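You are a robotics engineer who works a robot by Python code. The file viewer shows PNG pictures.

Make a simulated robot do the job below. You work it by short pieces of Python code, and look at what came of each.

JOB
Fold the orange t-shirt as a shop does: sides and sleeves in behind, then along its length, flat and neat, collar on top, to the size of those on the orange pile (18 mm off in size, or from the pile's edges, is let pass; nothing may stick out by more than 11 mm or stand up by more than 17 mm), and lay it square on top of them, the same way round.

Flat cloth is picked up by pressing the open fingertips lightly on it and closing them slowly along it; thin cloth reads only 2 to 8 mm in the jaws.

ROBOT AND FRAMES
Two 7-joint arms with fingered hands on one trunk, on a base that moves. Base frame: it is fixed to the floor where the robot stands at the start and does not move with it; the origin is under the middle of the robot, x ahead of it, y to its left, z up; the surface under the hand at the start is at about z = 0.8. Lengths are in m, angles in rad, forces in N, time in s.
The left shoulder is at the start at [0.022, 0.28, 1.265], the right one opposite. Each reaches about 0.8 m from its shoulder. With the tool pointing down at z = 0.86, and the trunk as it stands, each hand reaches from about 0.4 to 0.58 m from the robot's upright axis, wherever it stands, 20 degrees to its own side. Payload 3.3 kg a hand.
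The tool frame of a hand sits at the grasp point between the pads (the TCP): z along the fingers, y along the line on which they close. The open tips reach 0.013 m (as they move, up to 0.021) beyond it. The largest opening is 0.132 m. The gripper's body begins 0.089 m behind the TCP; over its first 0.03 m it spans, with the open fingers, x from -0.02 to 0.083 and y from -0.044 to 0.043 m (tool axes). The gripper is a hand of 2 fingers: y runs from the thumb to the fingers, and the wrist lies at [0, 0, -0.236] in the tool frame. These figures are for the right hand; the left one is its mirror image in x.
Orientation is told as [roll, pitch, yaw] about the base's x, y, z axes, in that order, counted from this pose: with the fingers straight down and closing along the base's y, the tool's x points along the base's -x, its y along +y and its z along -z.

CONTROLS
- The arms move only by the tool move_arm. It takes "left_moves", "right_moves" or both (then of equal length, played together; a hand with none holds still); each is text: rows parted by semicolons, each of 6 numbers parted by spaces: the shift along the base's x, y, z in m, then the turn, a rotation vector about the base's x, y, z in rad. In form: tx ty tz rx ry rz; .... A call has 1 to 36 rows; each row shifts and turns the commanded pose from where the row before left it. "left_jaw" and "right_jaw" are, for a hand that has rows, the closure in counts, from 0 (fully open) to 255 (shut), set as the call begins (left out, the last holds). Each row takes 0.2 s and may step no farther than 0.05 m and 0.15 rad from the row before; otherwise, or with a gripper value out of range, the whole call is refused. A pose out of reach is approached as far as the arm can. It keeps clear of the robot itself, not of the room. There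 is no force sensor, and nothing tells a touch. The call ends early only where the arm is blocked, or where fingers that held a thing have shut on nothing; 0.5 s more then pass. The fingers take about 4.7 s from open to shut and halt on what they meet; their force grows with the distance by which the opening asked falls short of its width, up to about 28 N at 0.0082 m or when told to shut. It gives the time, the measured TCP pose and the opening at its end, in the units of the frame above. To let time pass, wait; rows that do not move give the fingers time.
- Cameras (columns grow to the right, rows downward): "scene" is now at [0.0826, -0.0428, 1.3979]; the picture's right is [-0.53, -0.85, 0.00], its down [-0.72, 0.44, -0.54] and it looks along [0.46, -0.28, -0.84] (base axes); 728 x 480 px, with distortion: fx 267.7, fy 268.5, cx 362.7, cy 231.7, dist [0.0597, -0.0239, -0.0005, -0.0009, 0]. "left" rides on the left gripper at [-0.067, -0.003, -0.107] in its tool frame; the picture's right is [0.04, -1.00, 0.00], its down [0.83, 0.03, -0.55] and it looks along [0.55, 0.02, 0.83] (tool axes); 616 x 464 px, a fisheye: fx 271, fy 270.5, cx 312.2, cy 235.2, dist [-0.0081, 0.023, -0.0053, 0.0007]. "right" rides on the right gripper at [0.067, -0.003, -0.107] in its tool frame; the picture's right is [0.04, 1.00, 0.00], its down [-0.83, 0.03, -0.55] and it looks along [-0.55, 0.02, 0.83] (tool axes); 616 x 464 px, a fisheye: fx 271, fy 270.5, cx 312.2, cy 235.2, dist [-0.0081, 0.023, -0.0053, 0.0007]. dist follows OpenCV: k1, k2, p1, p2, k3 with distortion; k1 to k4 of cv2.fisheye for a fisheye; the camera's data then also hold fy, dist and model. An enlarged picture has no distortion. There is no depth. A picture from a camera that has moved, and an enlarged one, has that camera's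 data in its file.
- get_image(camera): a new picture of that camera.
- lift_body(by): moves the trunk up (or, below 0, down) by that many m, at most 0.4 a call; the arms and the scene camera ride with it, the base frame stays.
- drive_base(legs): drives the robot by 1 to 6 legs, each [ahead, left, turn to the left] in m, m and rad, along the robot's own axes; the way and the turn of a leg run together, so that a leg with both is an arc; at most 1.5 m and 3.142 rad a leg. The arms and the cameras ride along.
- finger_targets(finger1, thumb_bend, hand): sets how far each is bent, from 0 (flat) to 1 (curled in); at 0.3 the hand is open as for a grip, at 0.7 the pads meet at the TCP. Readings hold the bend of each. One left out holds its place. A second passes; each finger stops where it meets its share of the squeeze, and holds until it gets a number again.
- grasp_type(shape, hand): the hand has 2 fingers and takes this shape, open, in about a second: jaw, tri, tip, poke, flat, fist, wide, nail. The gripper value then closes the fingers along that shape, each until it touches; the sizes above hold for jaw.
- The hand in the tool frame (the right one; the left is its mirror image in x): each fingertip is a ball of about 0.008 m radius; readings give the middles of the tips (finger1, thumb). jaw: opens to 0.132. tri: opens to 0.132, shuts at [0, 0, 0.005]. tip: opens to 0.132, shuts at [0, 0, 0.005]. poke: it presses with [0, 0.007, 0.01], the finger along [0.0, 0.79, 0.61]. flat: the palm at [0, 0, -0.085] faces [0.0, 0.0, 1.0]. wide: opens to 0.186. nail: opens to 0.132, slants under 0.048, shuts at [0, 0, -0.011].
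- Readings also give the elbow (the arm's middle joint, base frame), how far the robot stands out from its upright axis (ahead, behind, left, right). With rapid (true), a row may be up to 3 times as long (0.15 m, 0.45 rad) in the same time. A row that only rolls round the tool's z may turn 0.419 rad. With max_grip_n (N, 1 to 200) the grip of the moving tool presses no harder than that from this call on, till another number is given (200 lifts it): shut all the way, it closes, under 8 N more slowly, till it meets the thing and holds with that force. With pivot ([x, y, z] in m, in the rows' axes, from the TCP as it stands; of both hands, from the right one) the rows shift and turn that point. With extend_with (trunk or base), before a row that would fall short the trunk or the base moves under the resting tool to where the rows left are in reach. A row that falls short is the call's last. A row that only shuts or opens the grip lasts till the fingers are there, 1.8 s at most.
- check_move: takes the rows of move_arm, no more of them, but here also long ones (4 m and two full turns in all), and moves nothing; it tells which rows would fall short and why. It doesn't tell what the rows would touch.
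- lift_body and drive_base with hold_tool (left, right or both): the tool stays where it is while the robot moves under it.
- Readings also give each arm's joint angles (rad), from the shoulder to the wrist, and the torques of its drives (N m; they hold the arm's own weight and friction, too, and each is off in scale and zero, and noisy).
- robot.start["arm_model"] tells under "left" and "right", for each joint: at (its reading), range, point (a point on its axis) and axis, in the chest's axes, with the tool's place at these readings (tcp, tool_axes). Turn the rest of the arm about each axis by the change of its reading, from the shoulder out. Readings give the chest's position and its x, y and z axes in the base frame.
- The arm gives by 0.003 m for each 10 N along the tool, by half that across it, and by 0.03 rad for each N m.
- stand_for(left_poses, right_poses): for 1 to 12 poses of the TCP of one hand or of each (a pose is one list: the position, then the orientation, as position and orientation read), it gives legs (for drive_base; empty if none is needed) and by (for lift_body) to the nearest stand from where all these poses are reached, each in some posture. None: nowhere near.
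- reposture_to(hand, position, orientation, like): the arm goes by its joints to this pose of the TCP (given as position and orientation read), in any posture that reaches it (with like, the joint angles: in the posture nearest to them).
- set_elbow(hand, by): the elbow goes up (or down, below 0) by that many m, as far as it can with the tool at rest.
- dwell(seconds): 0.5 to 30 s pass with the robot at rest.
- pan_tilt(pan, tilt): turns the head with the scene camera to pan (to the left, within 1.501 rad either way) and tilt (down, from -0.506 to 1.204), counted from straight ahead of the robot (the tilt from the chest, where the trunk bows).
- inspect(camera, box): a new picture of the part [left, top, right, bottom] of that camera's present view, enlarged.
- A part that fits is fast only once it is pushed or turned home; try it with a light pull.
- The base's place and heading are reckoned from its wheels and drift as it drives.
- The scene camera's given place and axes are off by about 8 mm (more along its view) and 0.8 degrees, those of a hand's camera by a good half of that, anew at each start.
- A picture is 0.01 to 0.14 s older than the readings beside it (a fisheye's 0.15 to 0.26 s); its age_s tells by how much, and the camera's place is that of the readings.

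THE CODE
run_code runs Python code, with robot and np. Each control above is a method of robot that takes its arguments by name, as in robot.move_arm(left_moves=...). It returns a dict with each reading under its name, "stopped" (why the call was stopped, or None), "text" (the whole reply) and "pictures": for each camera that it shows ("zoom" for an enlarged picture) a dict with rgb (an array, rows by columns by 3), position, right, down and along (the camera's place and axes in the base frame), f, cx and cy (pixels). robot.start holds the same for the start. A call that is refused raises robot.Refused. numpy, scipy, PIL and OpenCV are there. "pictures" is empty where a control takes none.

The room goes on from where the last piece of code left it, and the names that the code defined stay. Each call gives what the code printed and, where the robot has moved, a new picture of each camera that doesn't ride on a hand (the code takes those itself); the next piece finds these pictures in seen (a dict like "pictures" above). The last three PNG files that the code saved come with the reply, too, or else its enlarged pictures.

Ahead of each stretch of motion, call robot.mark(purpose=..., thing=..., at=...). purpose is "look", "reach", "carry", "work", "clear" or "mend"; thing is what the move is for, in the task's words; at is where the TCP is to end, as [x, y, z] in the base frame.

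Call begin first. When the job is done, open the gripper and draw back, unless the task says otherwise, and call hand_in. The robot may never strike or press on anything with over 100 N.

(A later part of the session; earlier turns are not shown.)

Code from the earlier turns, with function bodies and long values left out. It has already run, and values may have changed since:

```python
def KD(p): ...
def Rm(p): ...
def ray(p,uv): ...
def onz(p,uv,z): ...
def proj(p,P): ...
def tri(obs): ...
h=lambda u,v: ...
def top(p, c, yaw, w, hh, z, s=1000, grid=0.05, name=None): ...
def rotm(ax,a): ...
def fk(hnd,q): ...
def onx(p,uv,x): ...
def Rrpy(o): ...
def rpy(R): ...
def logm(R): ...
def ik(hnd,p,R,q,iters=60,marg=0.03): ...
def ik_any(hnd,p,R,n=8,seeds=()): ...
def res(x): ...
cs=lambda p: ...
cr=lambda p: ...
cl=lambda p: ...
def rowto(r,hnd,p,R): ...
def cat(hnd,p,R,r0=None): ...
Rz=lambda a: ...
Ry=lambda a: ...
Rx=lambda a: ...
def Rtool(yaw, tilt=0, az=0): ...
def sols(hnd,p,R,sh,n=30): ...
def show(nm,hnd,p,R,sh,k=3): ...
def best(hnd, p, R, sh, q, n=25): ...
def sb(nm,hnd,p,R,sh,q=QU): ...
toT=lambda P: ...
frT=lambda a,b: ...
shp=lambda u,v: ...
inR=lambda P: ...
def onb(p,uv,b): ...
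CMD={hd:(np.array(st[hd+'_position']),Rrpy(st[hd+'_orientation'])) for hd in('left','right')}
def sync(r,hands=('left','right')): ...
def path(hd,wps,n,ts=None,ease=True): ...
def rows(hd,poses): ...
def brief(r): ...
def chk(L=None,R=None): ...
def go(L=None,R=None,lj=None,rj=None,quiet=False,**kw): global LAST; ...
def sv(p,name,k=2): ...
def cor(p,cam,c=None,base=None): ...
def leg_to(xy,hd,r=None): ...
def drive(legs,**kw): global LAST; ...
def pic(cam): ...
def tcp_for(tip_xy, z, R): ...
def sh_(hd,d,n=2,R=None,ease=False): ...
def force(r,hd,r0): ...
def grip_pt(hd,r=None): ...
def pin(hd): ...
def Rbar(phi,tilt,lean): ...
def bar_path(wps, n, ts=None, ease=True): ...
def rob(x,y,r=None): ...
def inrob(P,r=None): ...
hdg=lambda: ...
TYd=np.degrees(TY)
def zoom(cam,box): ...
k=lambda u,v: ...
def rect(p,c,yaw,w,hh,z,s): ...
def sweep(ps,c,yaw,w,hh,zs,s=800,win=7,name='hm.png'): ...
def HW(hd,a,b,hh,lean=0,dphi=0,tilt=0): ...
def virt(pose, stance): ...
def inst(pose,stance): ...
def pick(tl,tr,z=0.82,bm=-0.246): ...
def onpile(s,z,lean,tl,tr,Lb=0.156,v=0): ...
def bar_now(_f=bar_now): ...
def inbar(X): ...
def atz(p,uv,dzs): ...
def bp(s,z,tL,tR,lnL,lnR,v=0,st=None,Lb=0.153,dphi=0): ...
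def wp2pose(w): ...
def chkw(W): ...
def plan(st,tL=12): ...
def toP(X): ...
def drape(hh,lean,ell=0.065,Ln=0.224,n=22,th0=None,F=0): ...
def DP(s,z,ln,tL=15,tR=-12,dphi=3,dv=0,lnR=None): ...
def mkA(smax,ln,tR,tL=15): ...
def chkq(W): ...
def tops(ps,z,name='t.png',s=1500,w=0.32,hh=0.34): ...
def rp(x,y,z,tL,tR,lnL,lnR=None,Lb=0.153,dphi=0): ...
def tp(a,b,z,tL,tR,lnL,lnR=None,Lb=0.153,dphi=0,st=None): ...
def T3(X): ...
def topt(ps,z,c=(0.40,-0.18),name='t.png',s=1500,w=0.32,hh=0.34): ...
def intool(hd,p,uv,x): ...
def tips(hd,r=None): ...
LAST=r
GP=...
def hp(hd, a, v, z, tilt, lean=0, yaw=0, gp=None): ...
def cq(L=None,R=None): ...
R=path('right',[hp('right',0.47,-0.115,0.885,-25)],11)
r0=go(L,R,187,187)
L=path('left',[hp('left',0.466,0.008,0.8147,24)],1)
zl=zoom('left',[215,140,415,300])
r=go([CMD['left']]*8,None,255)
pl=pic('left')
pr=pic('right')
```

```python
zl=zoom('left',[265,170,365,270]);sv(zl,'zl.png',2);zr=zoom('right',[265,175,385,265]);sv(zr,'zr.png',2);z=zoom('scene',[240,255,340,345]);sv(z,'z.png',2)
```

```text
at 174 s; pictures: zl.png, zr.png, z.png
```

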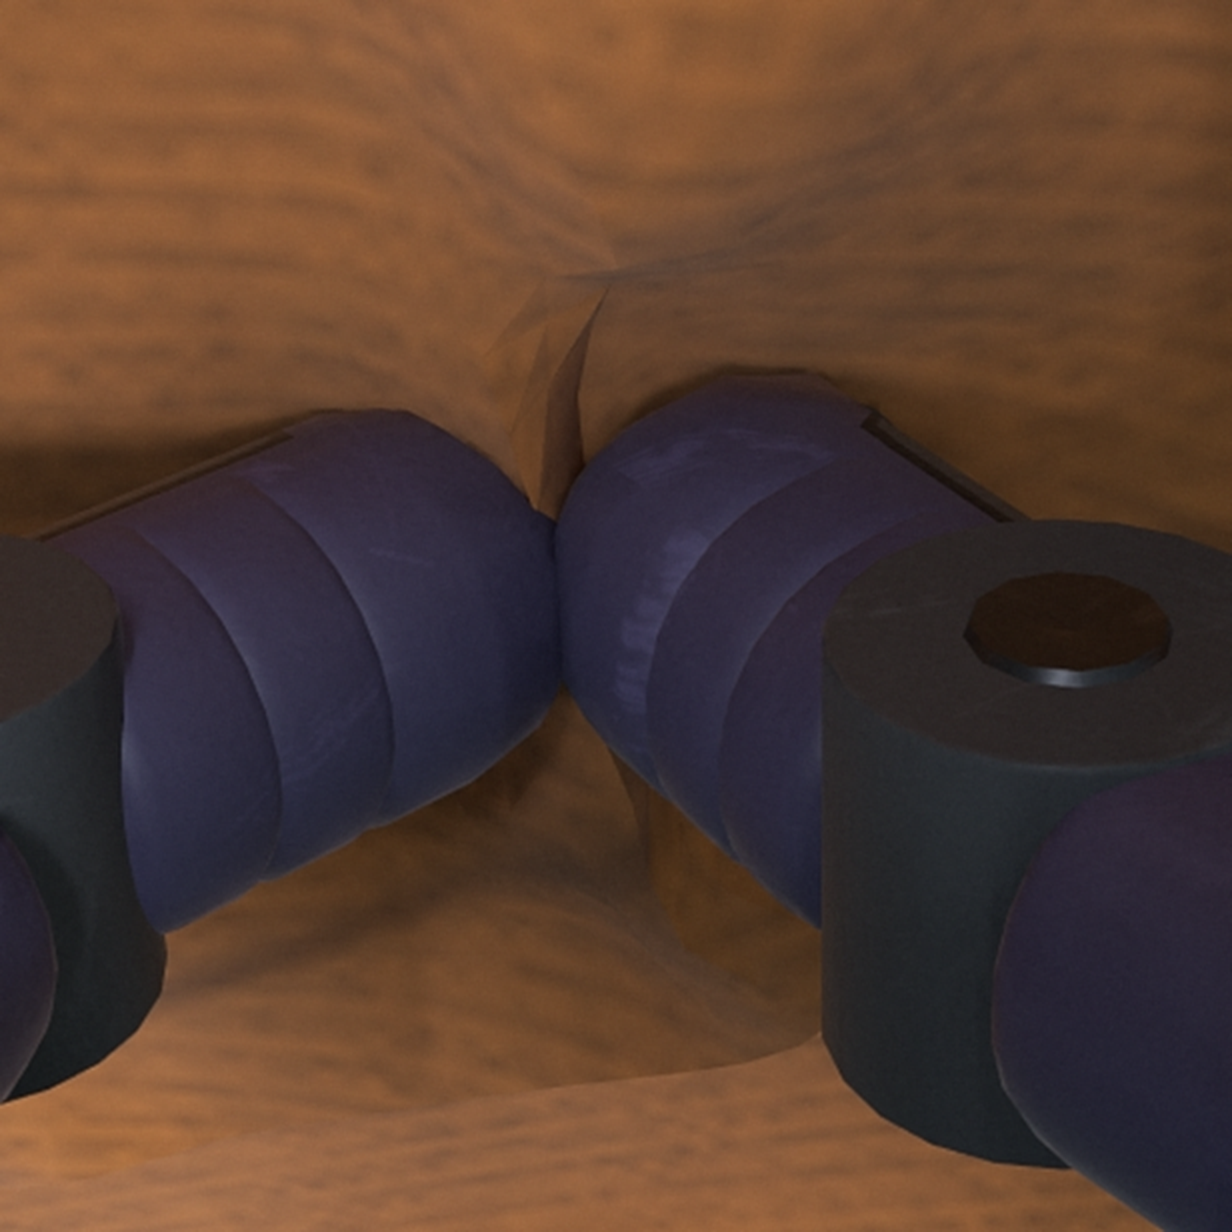

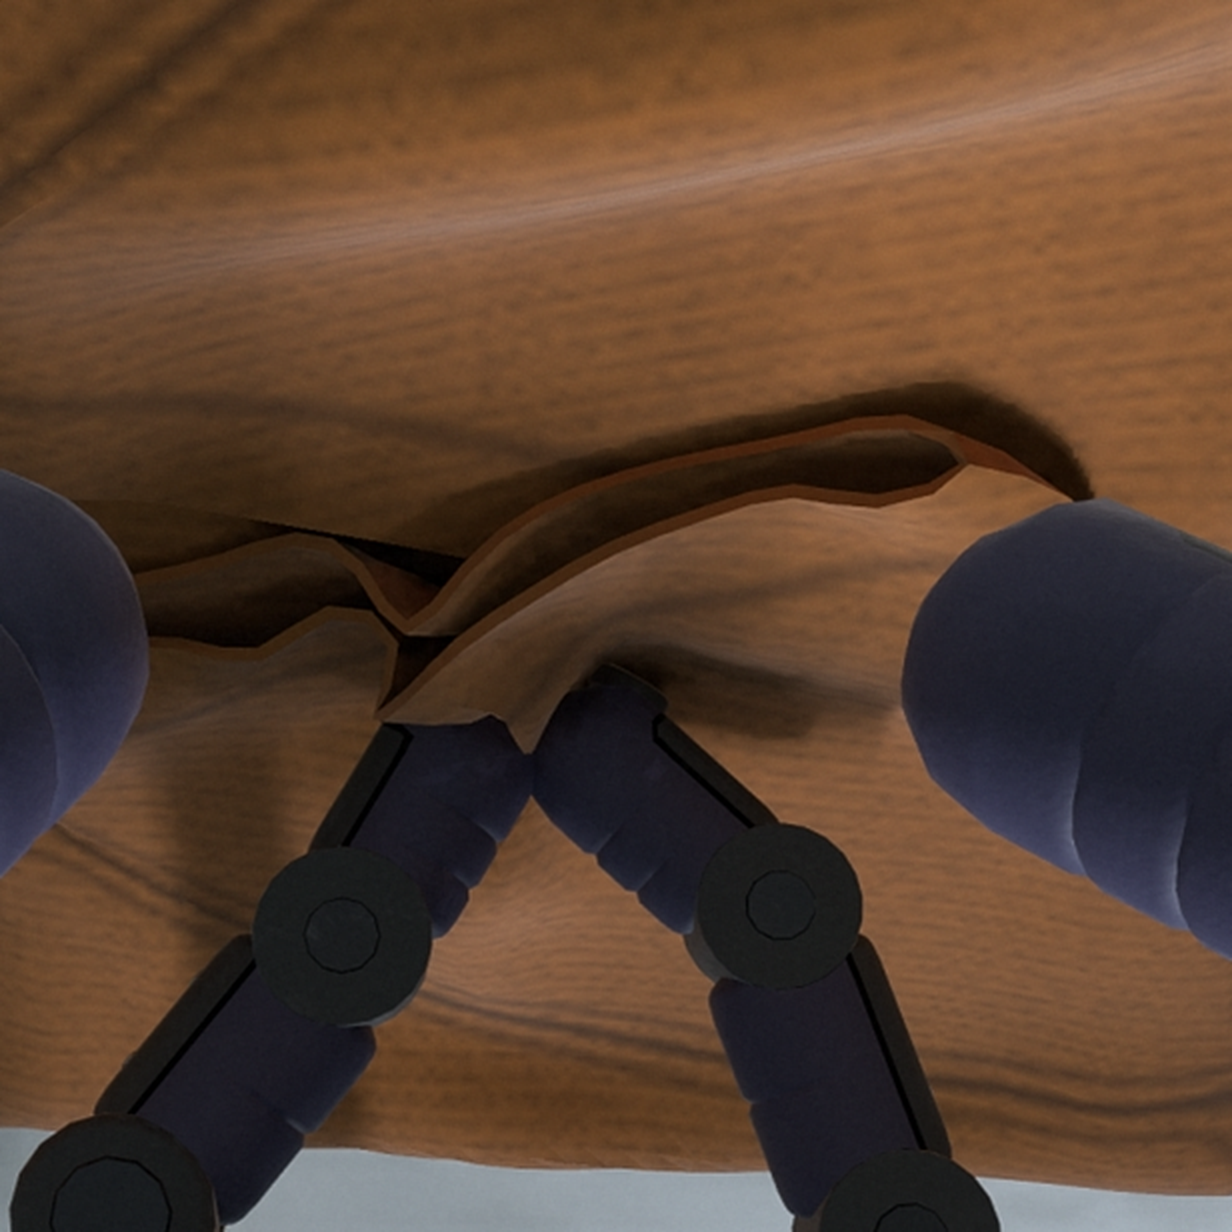

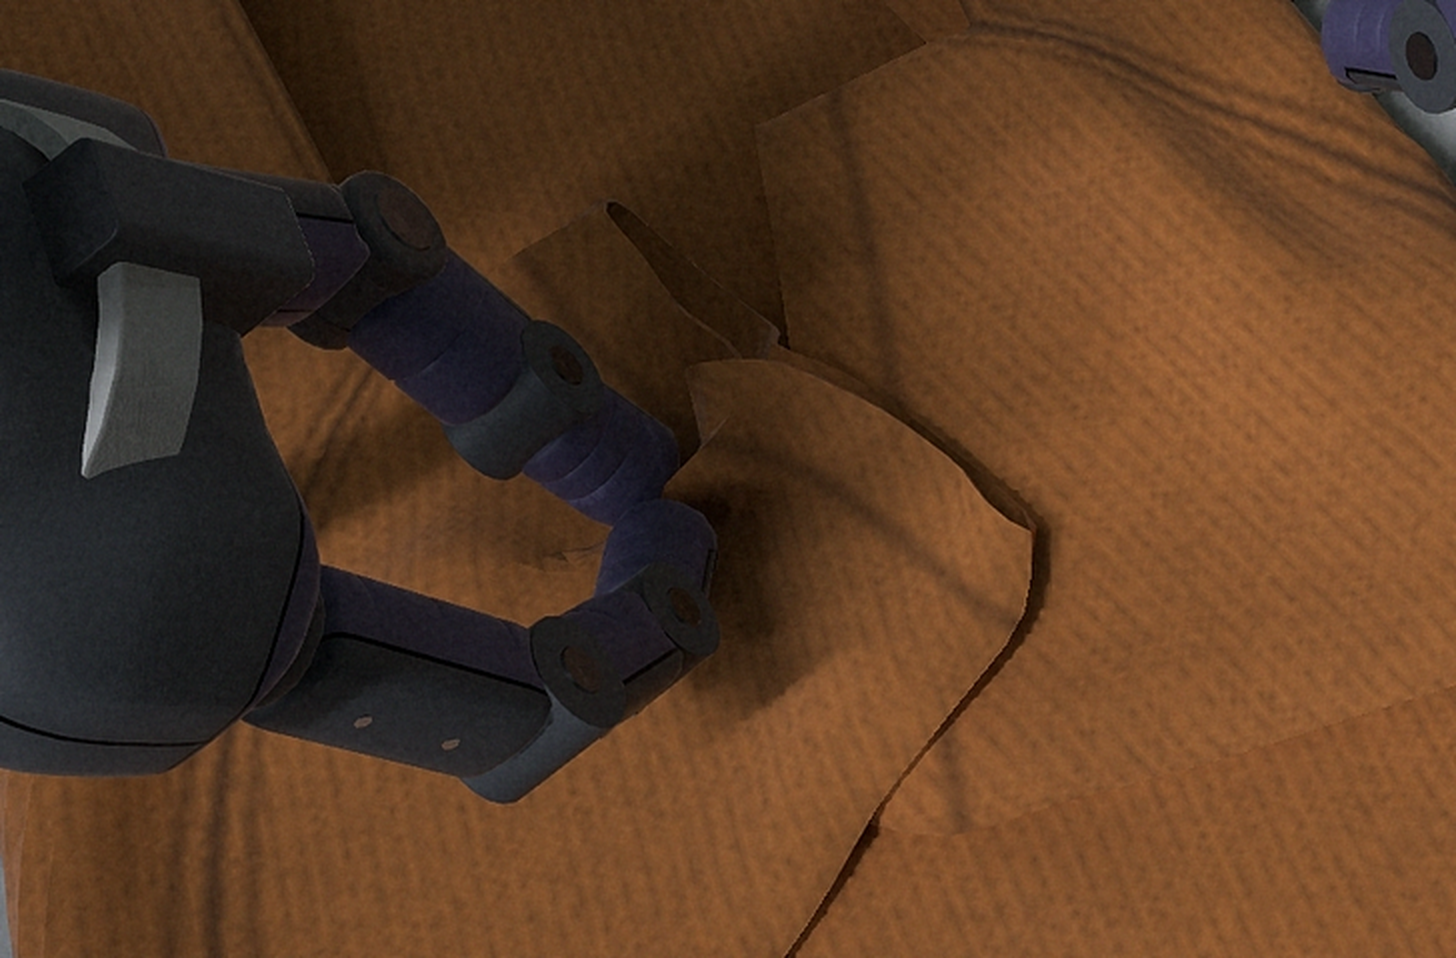

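```python
robot.mark(purpose='mend',thing='left sleeve of the orange t-shirt: pinch again',at=[*map(float,frT(0.466,-0.169)),0.818])
L=path('left',[hp('left',0.466,0.010,0.824,24),hp('left',0.466,0.011,0.824,24),hp('left',0.466,0.011,0.8137,24)],12,ts=[0.4,1.8,2.4],ease=False)
r=go(L,None,160,quiet=True);print(tips('left'),force(r,'left',r0),r['left_finger_gap'])
zr=zoom('right',[255,175,395,275]);sv(zr,'zr0.png',1)
r=go([CMD['left']]*10,None,255)
print(tips('left'),force(r,'left',r0))
pl=pic('left');sv(pl,'l.png',2);zr=zoom('right',[255,175,395,275]);sv(zr,'zr.png',2)
```

```text
[[0.4343, -0.1689, 0.8125], [0.5007, -0.1685, 0.8139]] [-0.0221 -0.661  -0.2923] 0.0508
t 181.2 stopped None base [0.089, -0.2281, -0.394] chest [0.1029, -0.2352, 1.1261]
  left [0.364, -0.3378, 0.8192] T [ 0.4676 -0.1672] err [ 0.0014 -0.0009  0.0009] 0.002 gap 0.0 
     q [1.566, 0.258, -1.616, 2.044, -1.127, -0.15, 0.155] tau [12.01, -0.95, 5.81, 0.01, 0.15, 0.14, 0.02] 
     tips [[-0.0001, 0.0115, 0.0061], [0.0003, -0.0048, 0.0058]] [0.68, 0.7]
  right [0.3152, -0.4589, 0.8891] T [ 0.4704 -0.2978] err [ 0.0001 -0.0008 -0.0004] 0.004 gap 0.0348 
     q [1.717, 0.737, -1.478, 2.347, -1.192, 0.124, 0.115] tau [10.57, -0.92, 4.65, -0.39, 0.6, -0.04, 0.02] 
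     tips [[0.0004, 0.0245, 0.0054], [0.0004, -0.026, 0.0049]] [0.59, 0.59]
[[0.4561, -0.1696, 0.8136], [0.4724, -0.1699, 0.814]] [-0.1707 -0.2248  3.3271]
at 181 s; pictures: scene, zr0.png, l.png, zr.png
```

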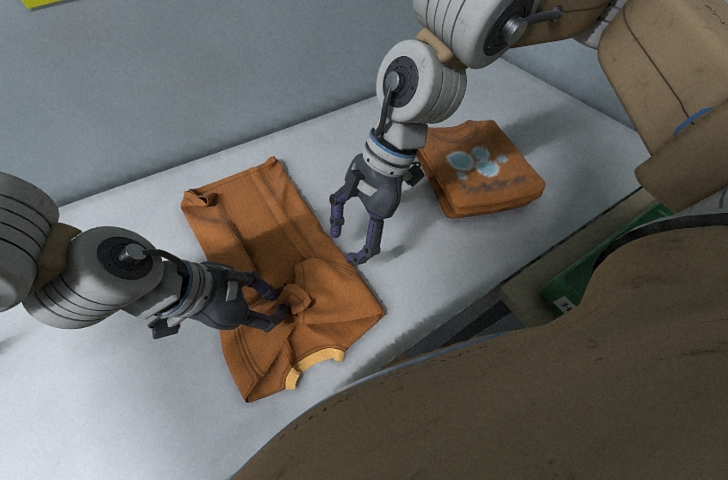

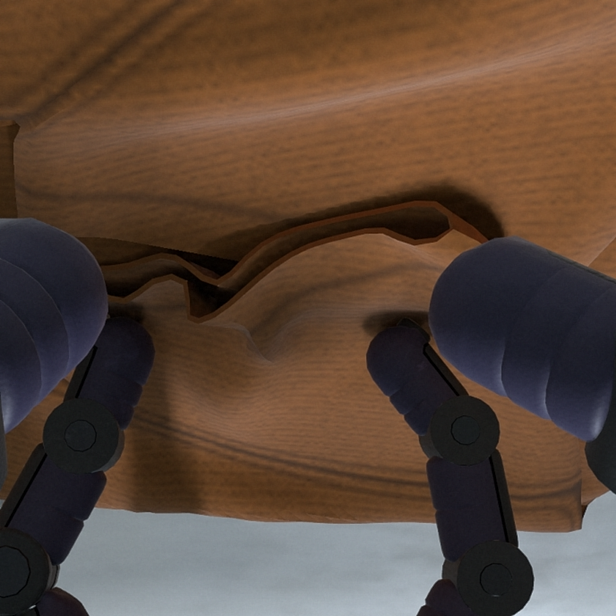

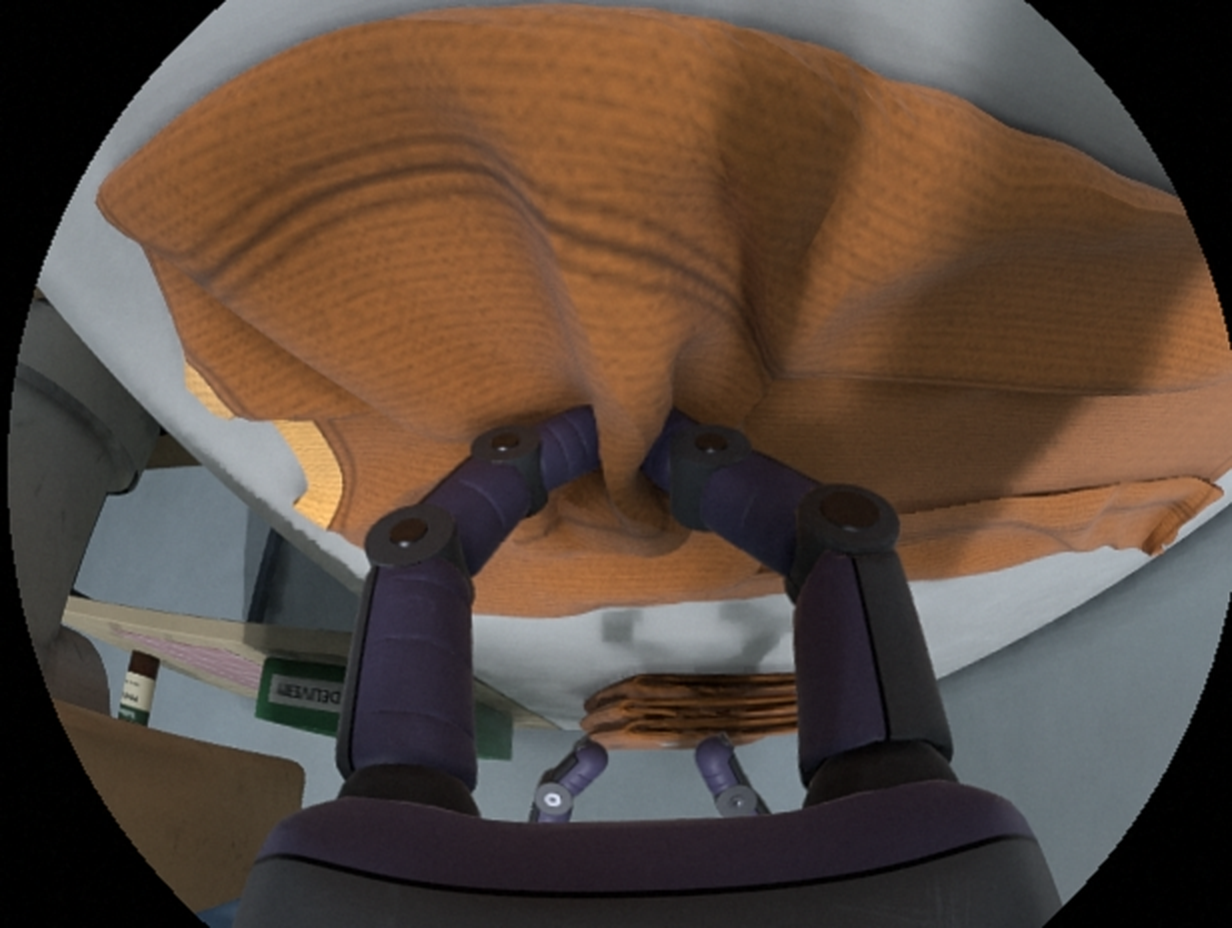

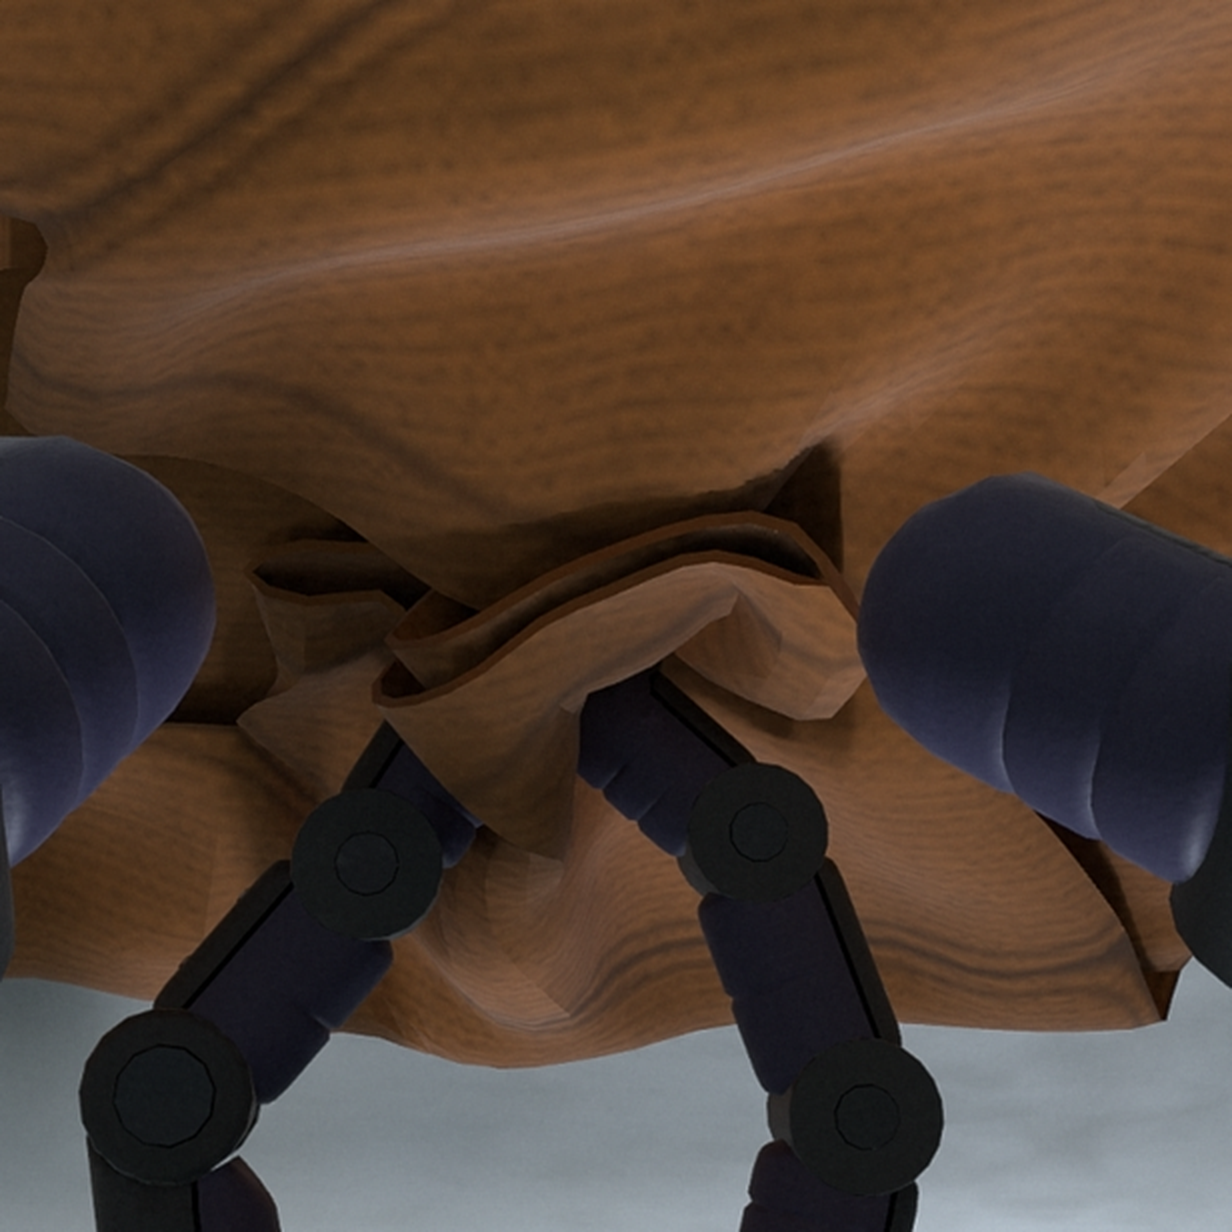

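```python
GP['left']=grip_pt('left')
robot.mark(purpose='work',thing='left sleeve of the orange t-shirt: lift',at=[*map(float,frT(0.475,-0.11)),0.92])
L=path('left',[hp('left',0.464,0.028,0.852,26)],5)
r=go(L)
pl=pic('left');sv(pl,'l.png',2);pr=pic('right');sv(pr,'r.png',2);z=zoom('scene',[190,220,410,430]);sv(z,'z.png',2)
```

```text
t 182.6 stopped None base [0.089, -0.2281, -0.394] chest [0.1031, -0.2349, 1.1261]
  left [0.3722, -0.3218, 0.8569] T [ 0.4688 -0.1493] err [ 0.0014 -0.0006 -0.0004] 0.002 gap 0.0 
     q [1.63, 0.36, -1.541, 2.145, -1.147, -0.07, 0.19] tau [12.94, -0.67, 7.13, -0.11, 0.71, 0.12, 0.06] 
     tips [[-0.0001, 0.0115, 0.0061], [0.0003, -0.0048, 0.0058]] [0.68, 0.7]
  right [0.3153, -0.4586, 0.8892] T [ 0.4704 -0.2975] err [ 0.0002 -0.0005 -0.0003] 0.004 gap 0.0348 
     q [1.717, 0.737, -1.478, 2.347, -1.192, 0.124, 0.115] tau [10.54, -1.53, 4.72, -0.41, 0.54, -0.08, 0.0] 
     tips [[0.0004, 0.0245, 0.0054], [0.0004, -0.026, 0.0049]] [0.59, 0.59]
at 183 s; pictures: scene, l.png, r.png, z.png
```

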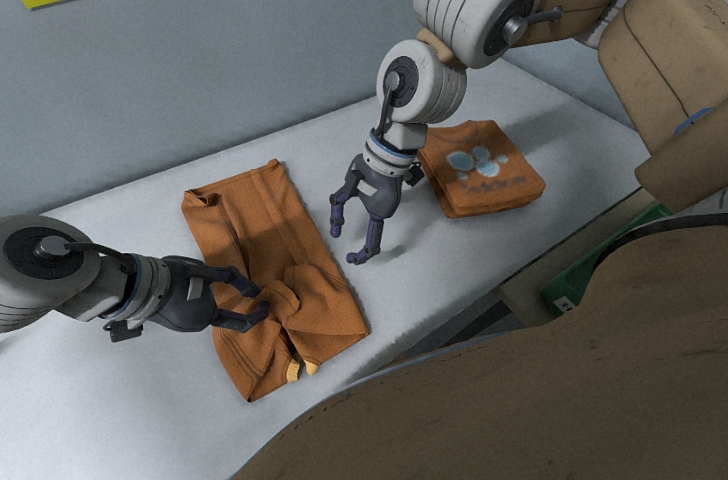

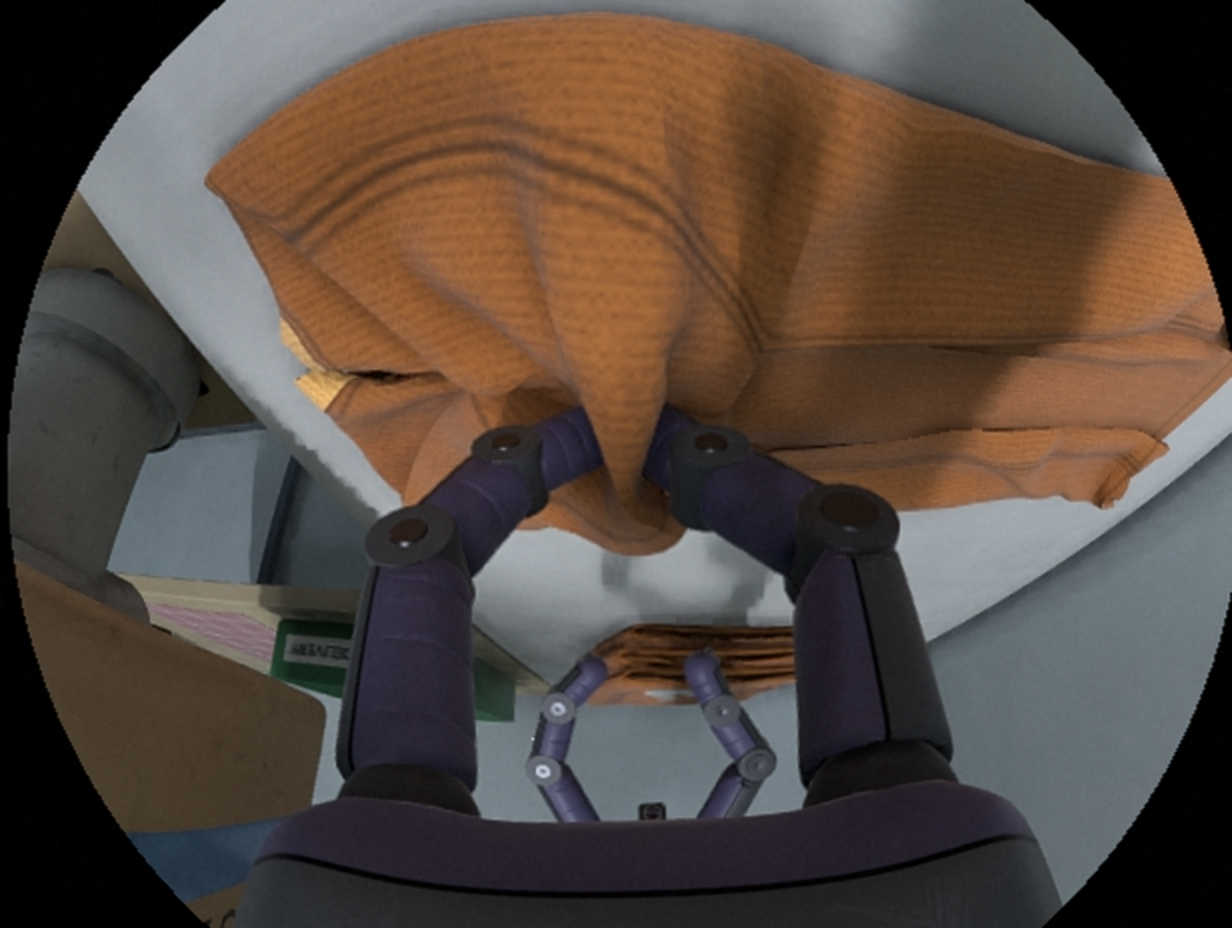

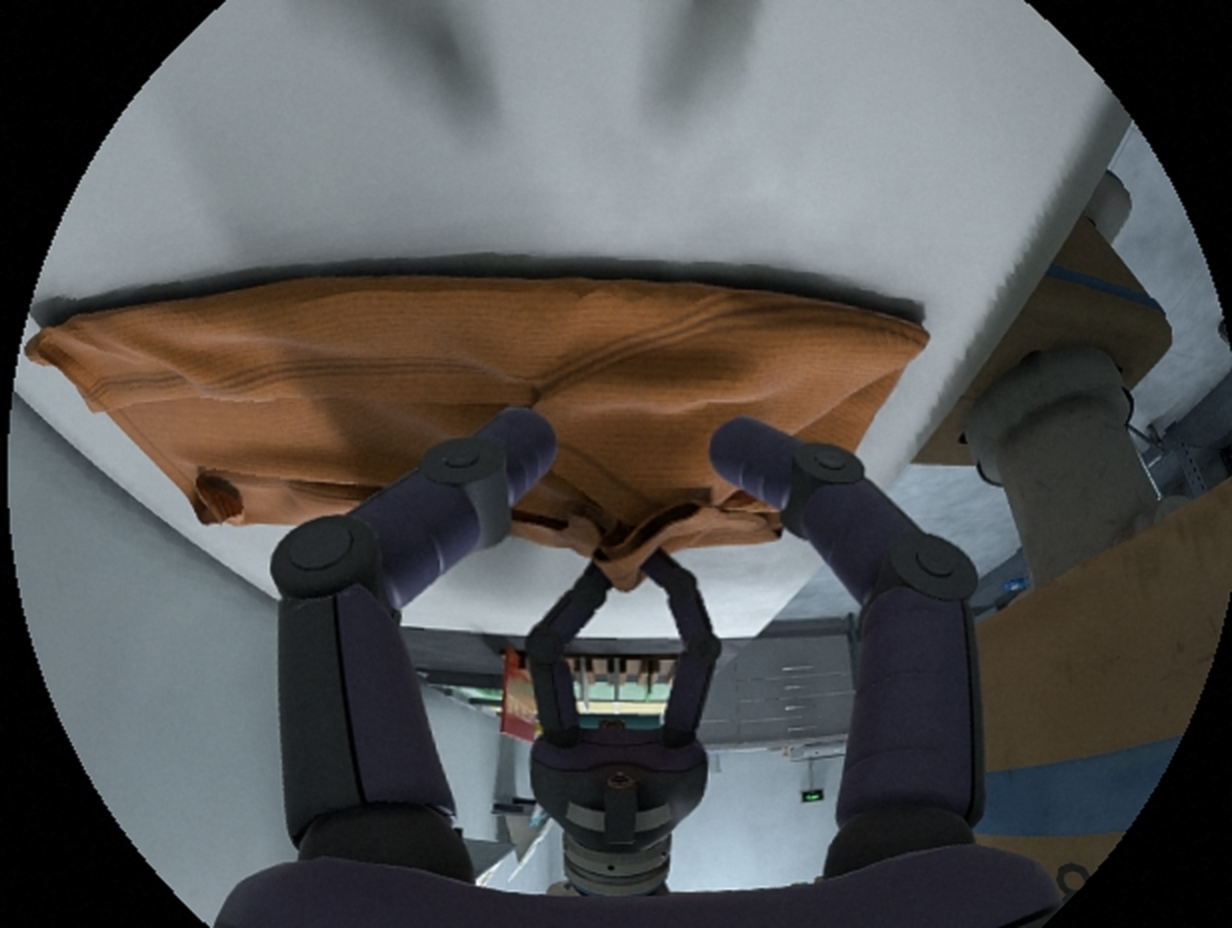

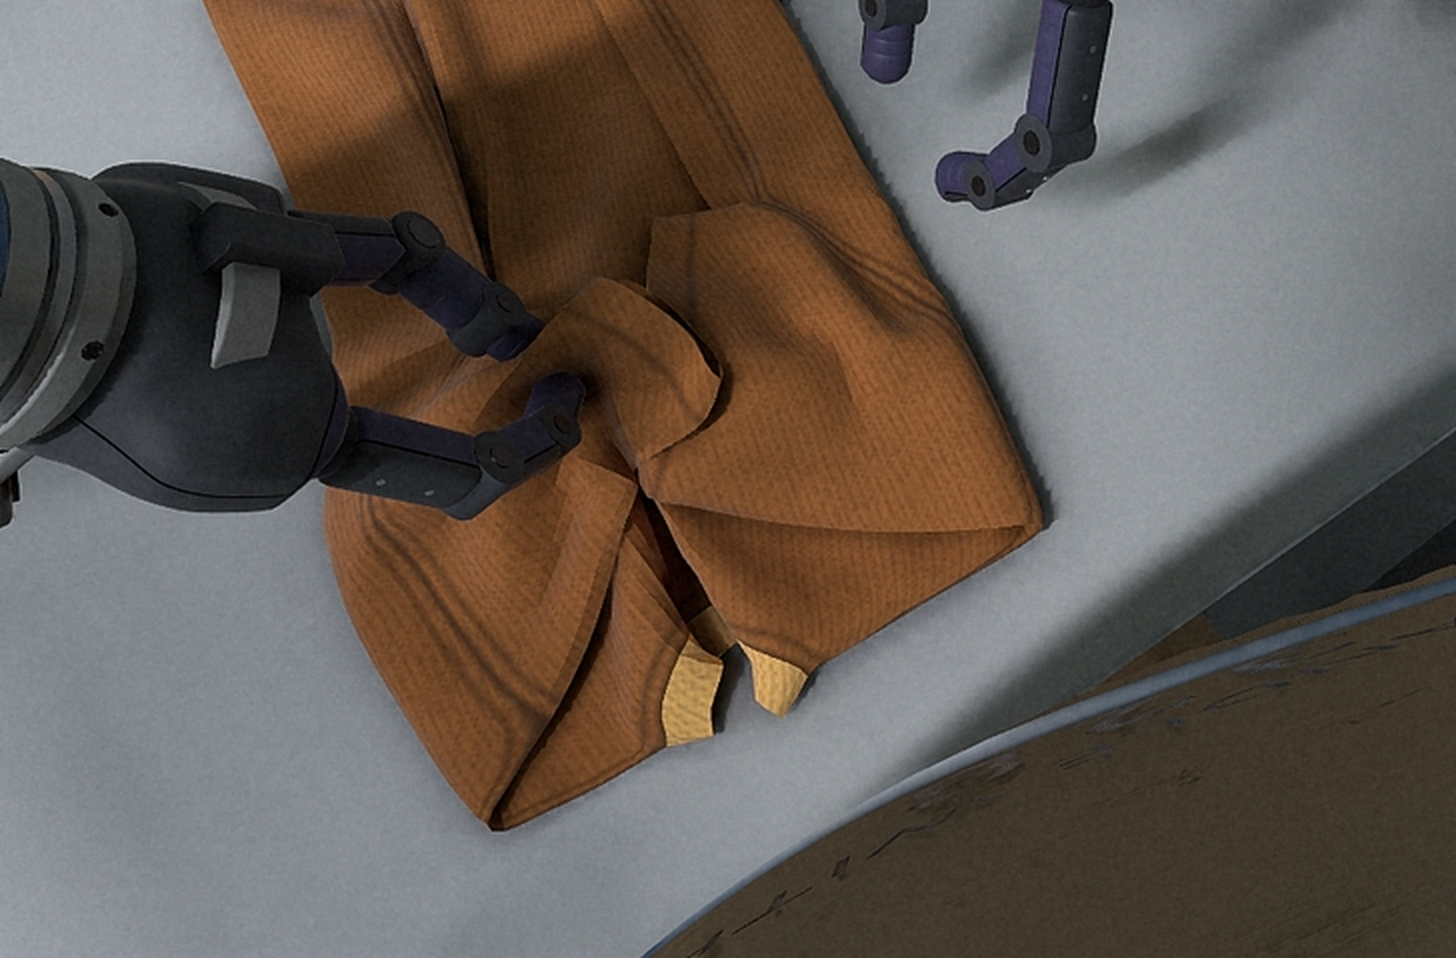

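```python
robot.mark(purpose='mend',thing='orange t-shirt: hold the back down to free it from the sleeve pinch',at=[*map(float,frT(0.46,-0.212)),0.816])
R=path('right',[hp('right',0.461,-0.04,0.85,-24),hp('right',0.46,-0.032,0.8117,-24)],9,ts=[1.0,1.8])
rr0=LAST
r=go(None,R);print(tips('right'),force(r,'right',rr0))
L=path('left',[hp('left',0.464,0.045,0.875,28)],6)
r=go(L,None,255,max_grip_n=2)
print(force(r,'right',rr0))
pl=pic('left');sv(pl,'l.png',2);pr=pic('right');sv(pr,'r.png',2);z=zoom('scene',[190,220,410,430]);sv(z,'z.png',2)
```

```text
t 185.0 stopped None base [0.089, -0.2281, -0.394] chest [0.103, -0.2343, 1.1294]
  left [0.3722, -0.3216, 0.8571] T [ 0.4687 -0.1491] err [ 0.0014 -0.0004 -0.0002] 0.001 gap 0.0 
     q [1.621, 0.358, -1.546, 2.14, -1.143, -0.075, 0.183] tau [12.81, -0.54, 7.28, -0.37, 0.73, 0.1, 0.02] 
     tips [[-0.0001, 0.0115, 0.0061], [0.0003, -0.0048, 0.0058]] [0.68, 0.7]
  right [0.3394, -0.3782, 0.8172] T [ 0.4609 -0.2141] err [ 0.0008 -0.0004  0.0009] 0.002 gap 0.0352 
     q [1.541, 0.391, -1.616, 2.169, -1.134, -0.185, 0.161] tau [10.37, -0.99, 3.57, 0.55, 0.07, -0.15, -0.01] 
     tips [[0.0004, 0.0245, 0.0054], [0.0004, -0.026, 0.0049]] [0.59, 0.59]
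[[0.4364, -0.2122, 0.8121], [0.4869, -0.2124, 0.8126]] [0.0327 1.13   1.5836]
t 186.8 stopped None base [0.089, -0.2281, -0.394] chest [0.103, -0.2342, 1.1293]
  left [0.3789, -0.3057, 0.88] T [ 0.4686 -0.1319] err [ 0.0013 -0.0003 -0.0002] 0.006 gap 0.0 
     q [1.649, 0.459, -1.497, 2.21, -1.14, -0.016, 0.182] tau [12.25, -1.17, 6.9, -0.11, 0.76, 0.05, 0.03] 
     tips [[-0.0003, 0.011, 0.0063], [0.0006, -0.0063, 0.0052]] [0.67, 0.7]
  right [0.3395, -0.378, 0.817] T [ 0.4609 -0.2138] err [ 0.0009 -0.0002  0.0007] 0.002 gap 0.0352 
     q [1.539, 0.391, -1.616, 2.169, -1.133, -0.185, 0.159] tau [10.7, -0.99, 3.55, 0.73, -0.07, -0.1, -0.03] 
     tips [[-0.0001, 0.0256, 0.0048], [0.0004, -0.026, 0.0049]] [0.59, 0.59]
[0.3006 2.0937 0.6088]
at 187 s; pictures: scene, l.png, r.png, z.png
```

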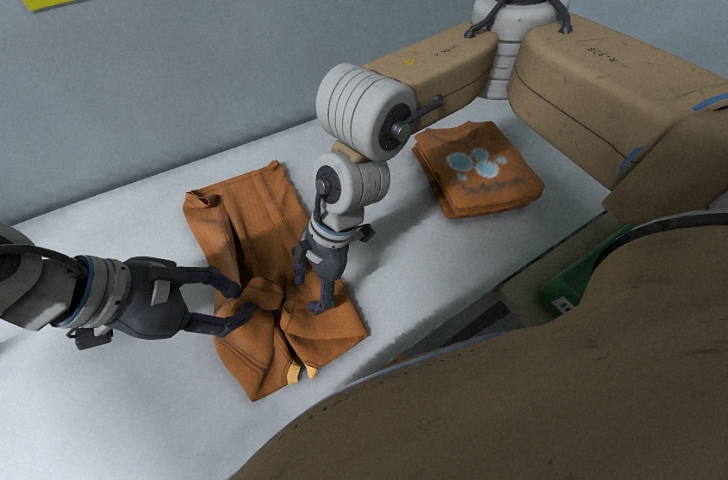

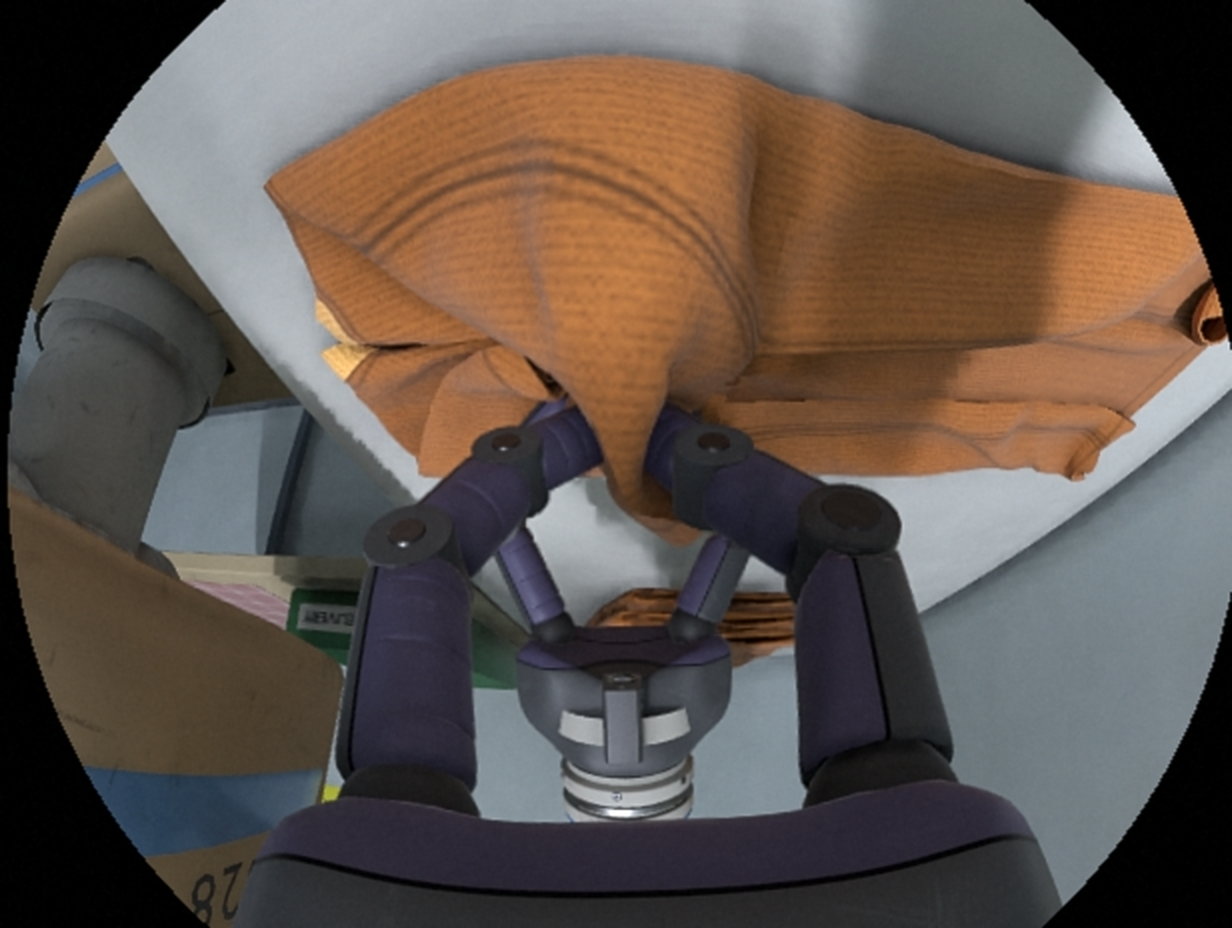

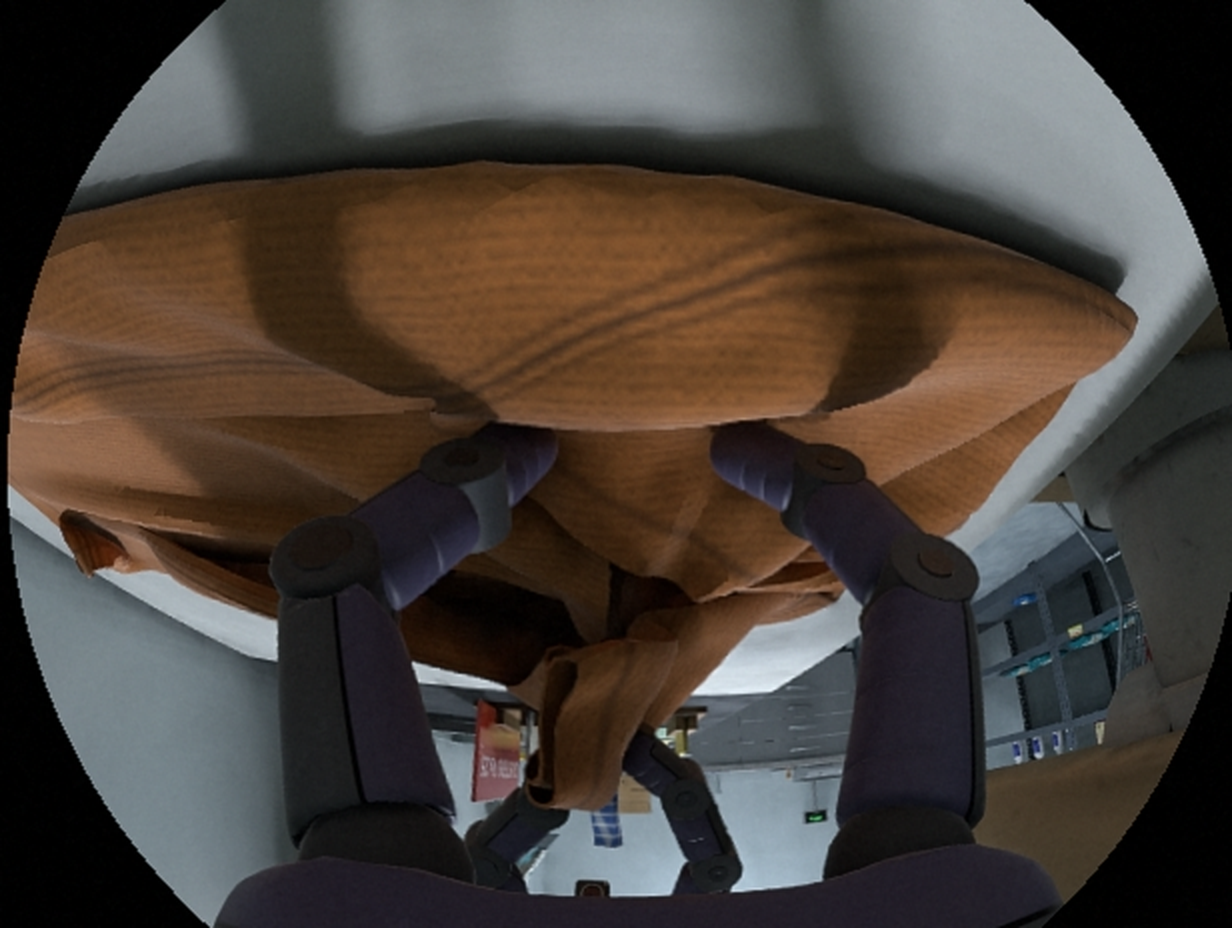

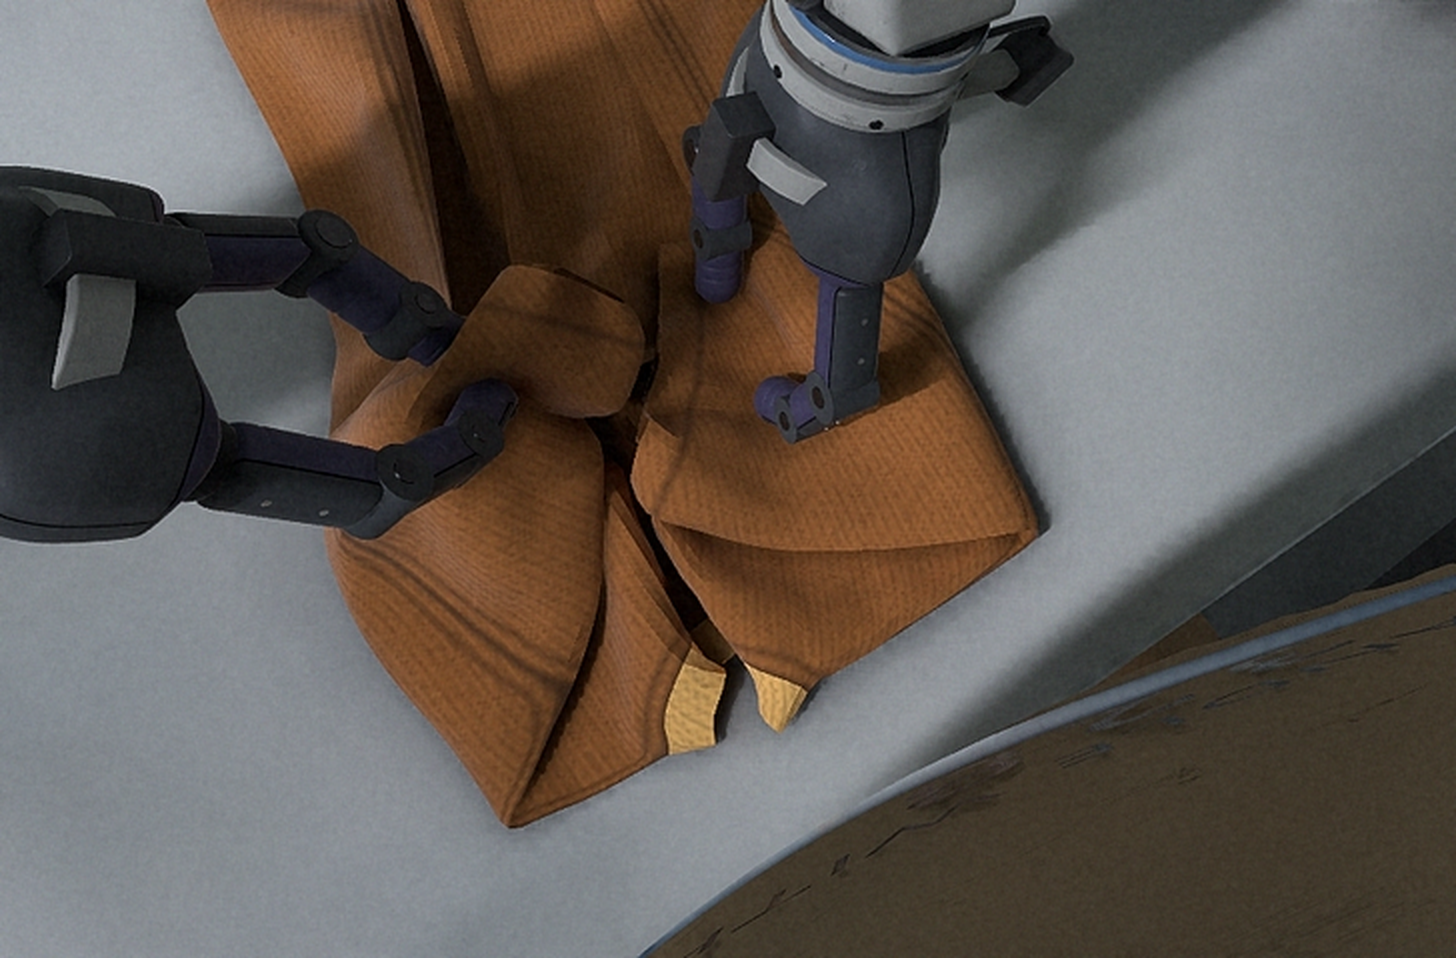

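```python
L=path('left',[hp('left',0.464,0.066,0.895,30)],7)
R=path('right',[hp('right',0.46,-0.032,0.8105,-24)],1)*7
r=go(L,R)
print(force(r,'right',rr0))
pl=pic('left');sv(pl,'l.png',2);pr=pic('right');sv(pr,'r.png',2);z=zoom('scene',[170,220,410,430]);sv(z,'z.png',2)
```

```text
t 189.5 stopped None base [0.089, -0.2281, -0.394] chest [0.103, -0.2341, 1.1293]
  left [0.387, -0.2869, 0.8996] T [ 0.4687 -0.1114] err [ 0.0011 -0.0009 -0.0005] 0.004 gap 0.0 
     q [1.67, 0.569, -1.45, 2.269, -1.134, 0.052, 0.164] tau [11.73, -0.58, 6.82, -0.49, 0.81, 0.02, 0.08] 
     tips [[0.0004, 0.0115, 0.0061], [-0.0002, -0.007, 0.0048]] [0.68, 0.7]
  right [0.3396, -0.378, 0.8167] T [ 0.461  -0.2138] err [ 0.001  -0.0002  0.0016] 0.002 gap 0.036 
     q [1.538, 0.391, -1.616, 2.169, -1.133, -0.187, 0.157] tau [9.75, -1.15, 2.99, 0.95, -0.22, -0.07, 0.04] 
     tips [[-0.0001, 0.0256, 0.0048], [0.0004, -0.026, 0.0049]] [0.59, 0.59]
[0.395  1.5571 3.0226]
at 190 s; pictures: scene, l.png, r.png, z.png
```

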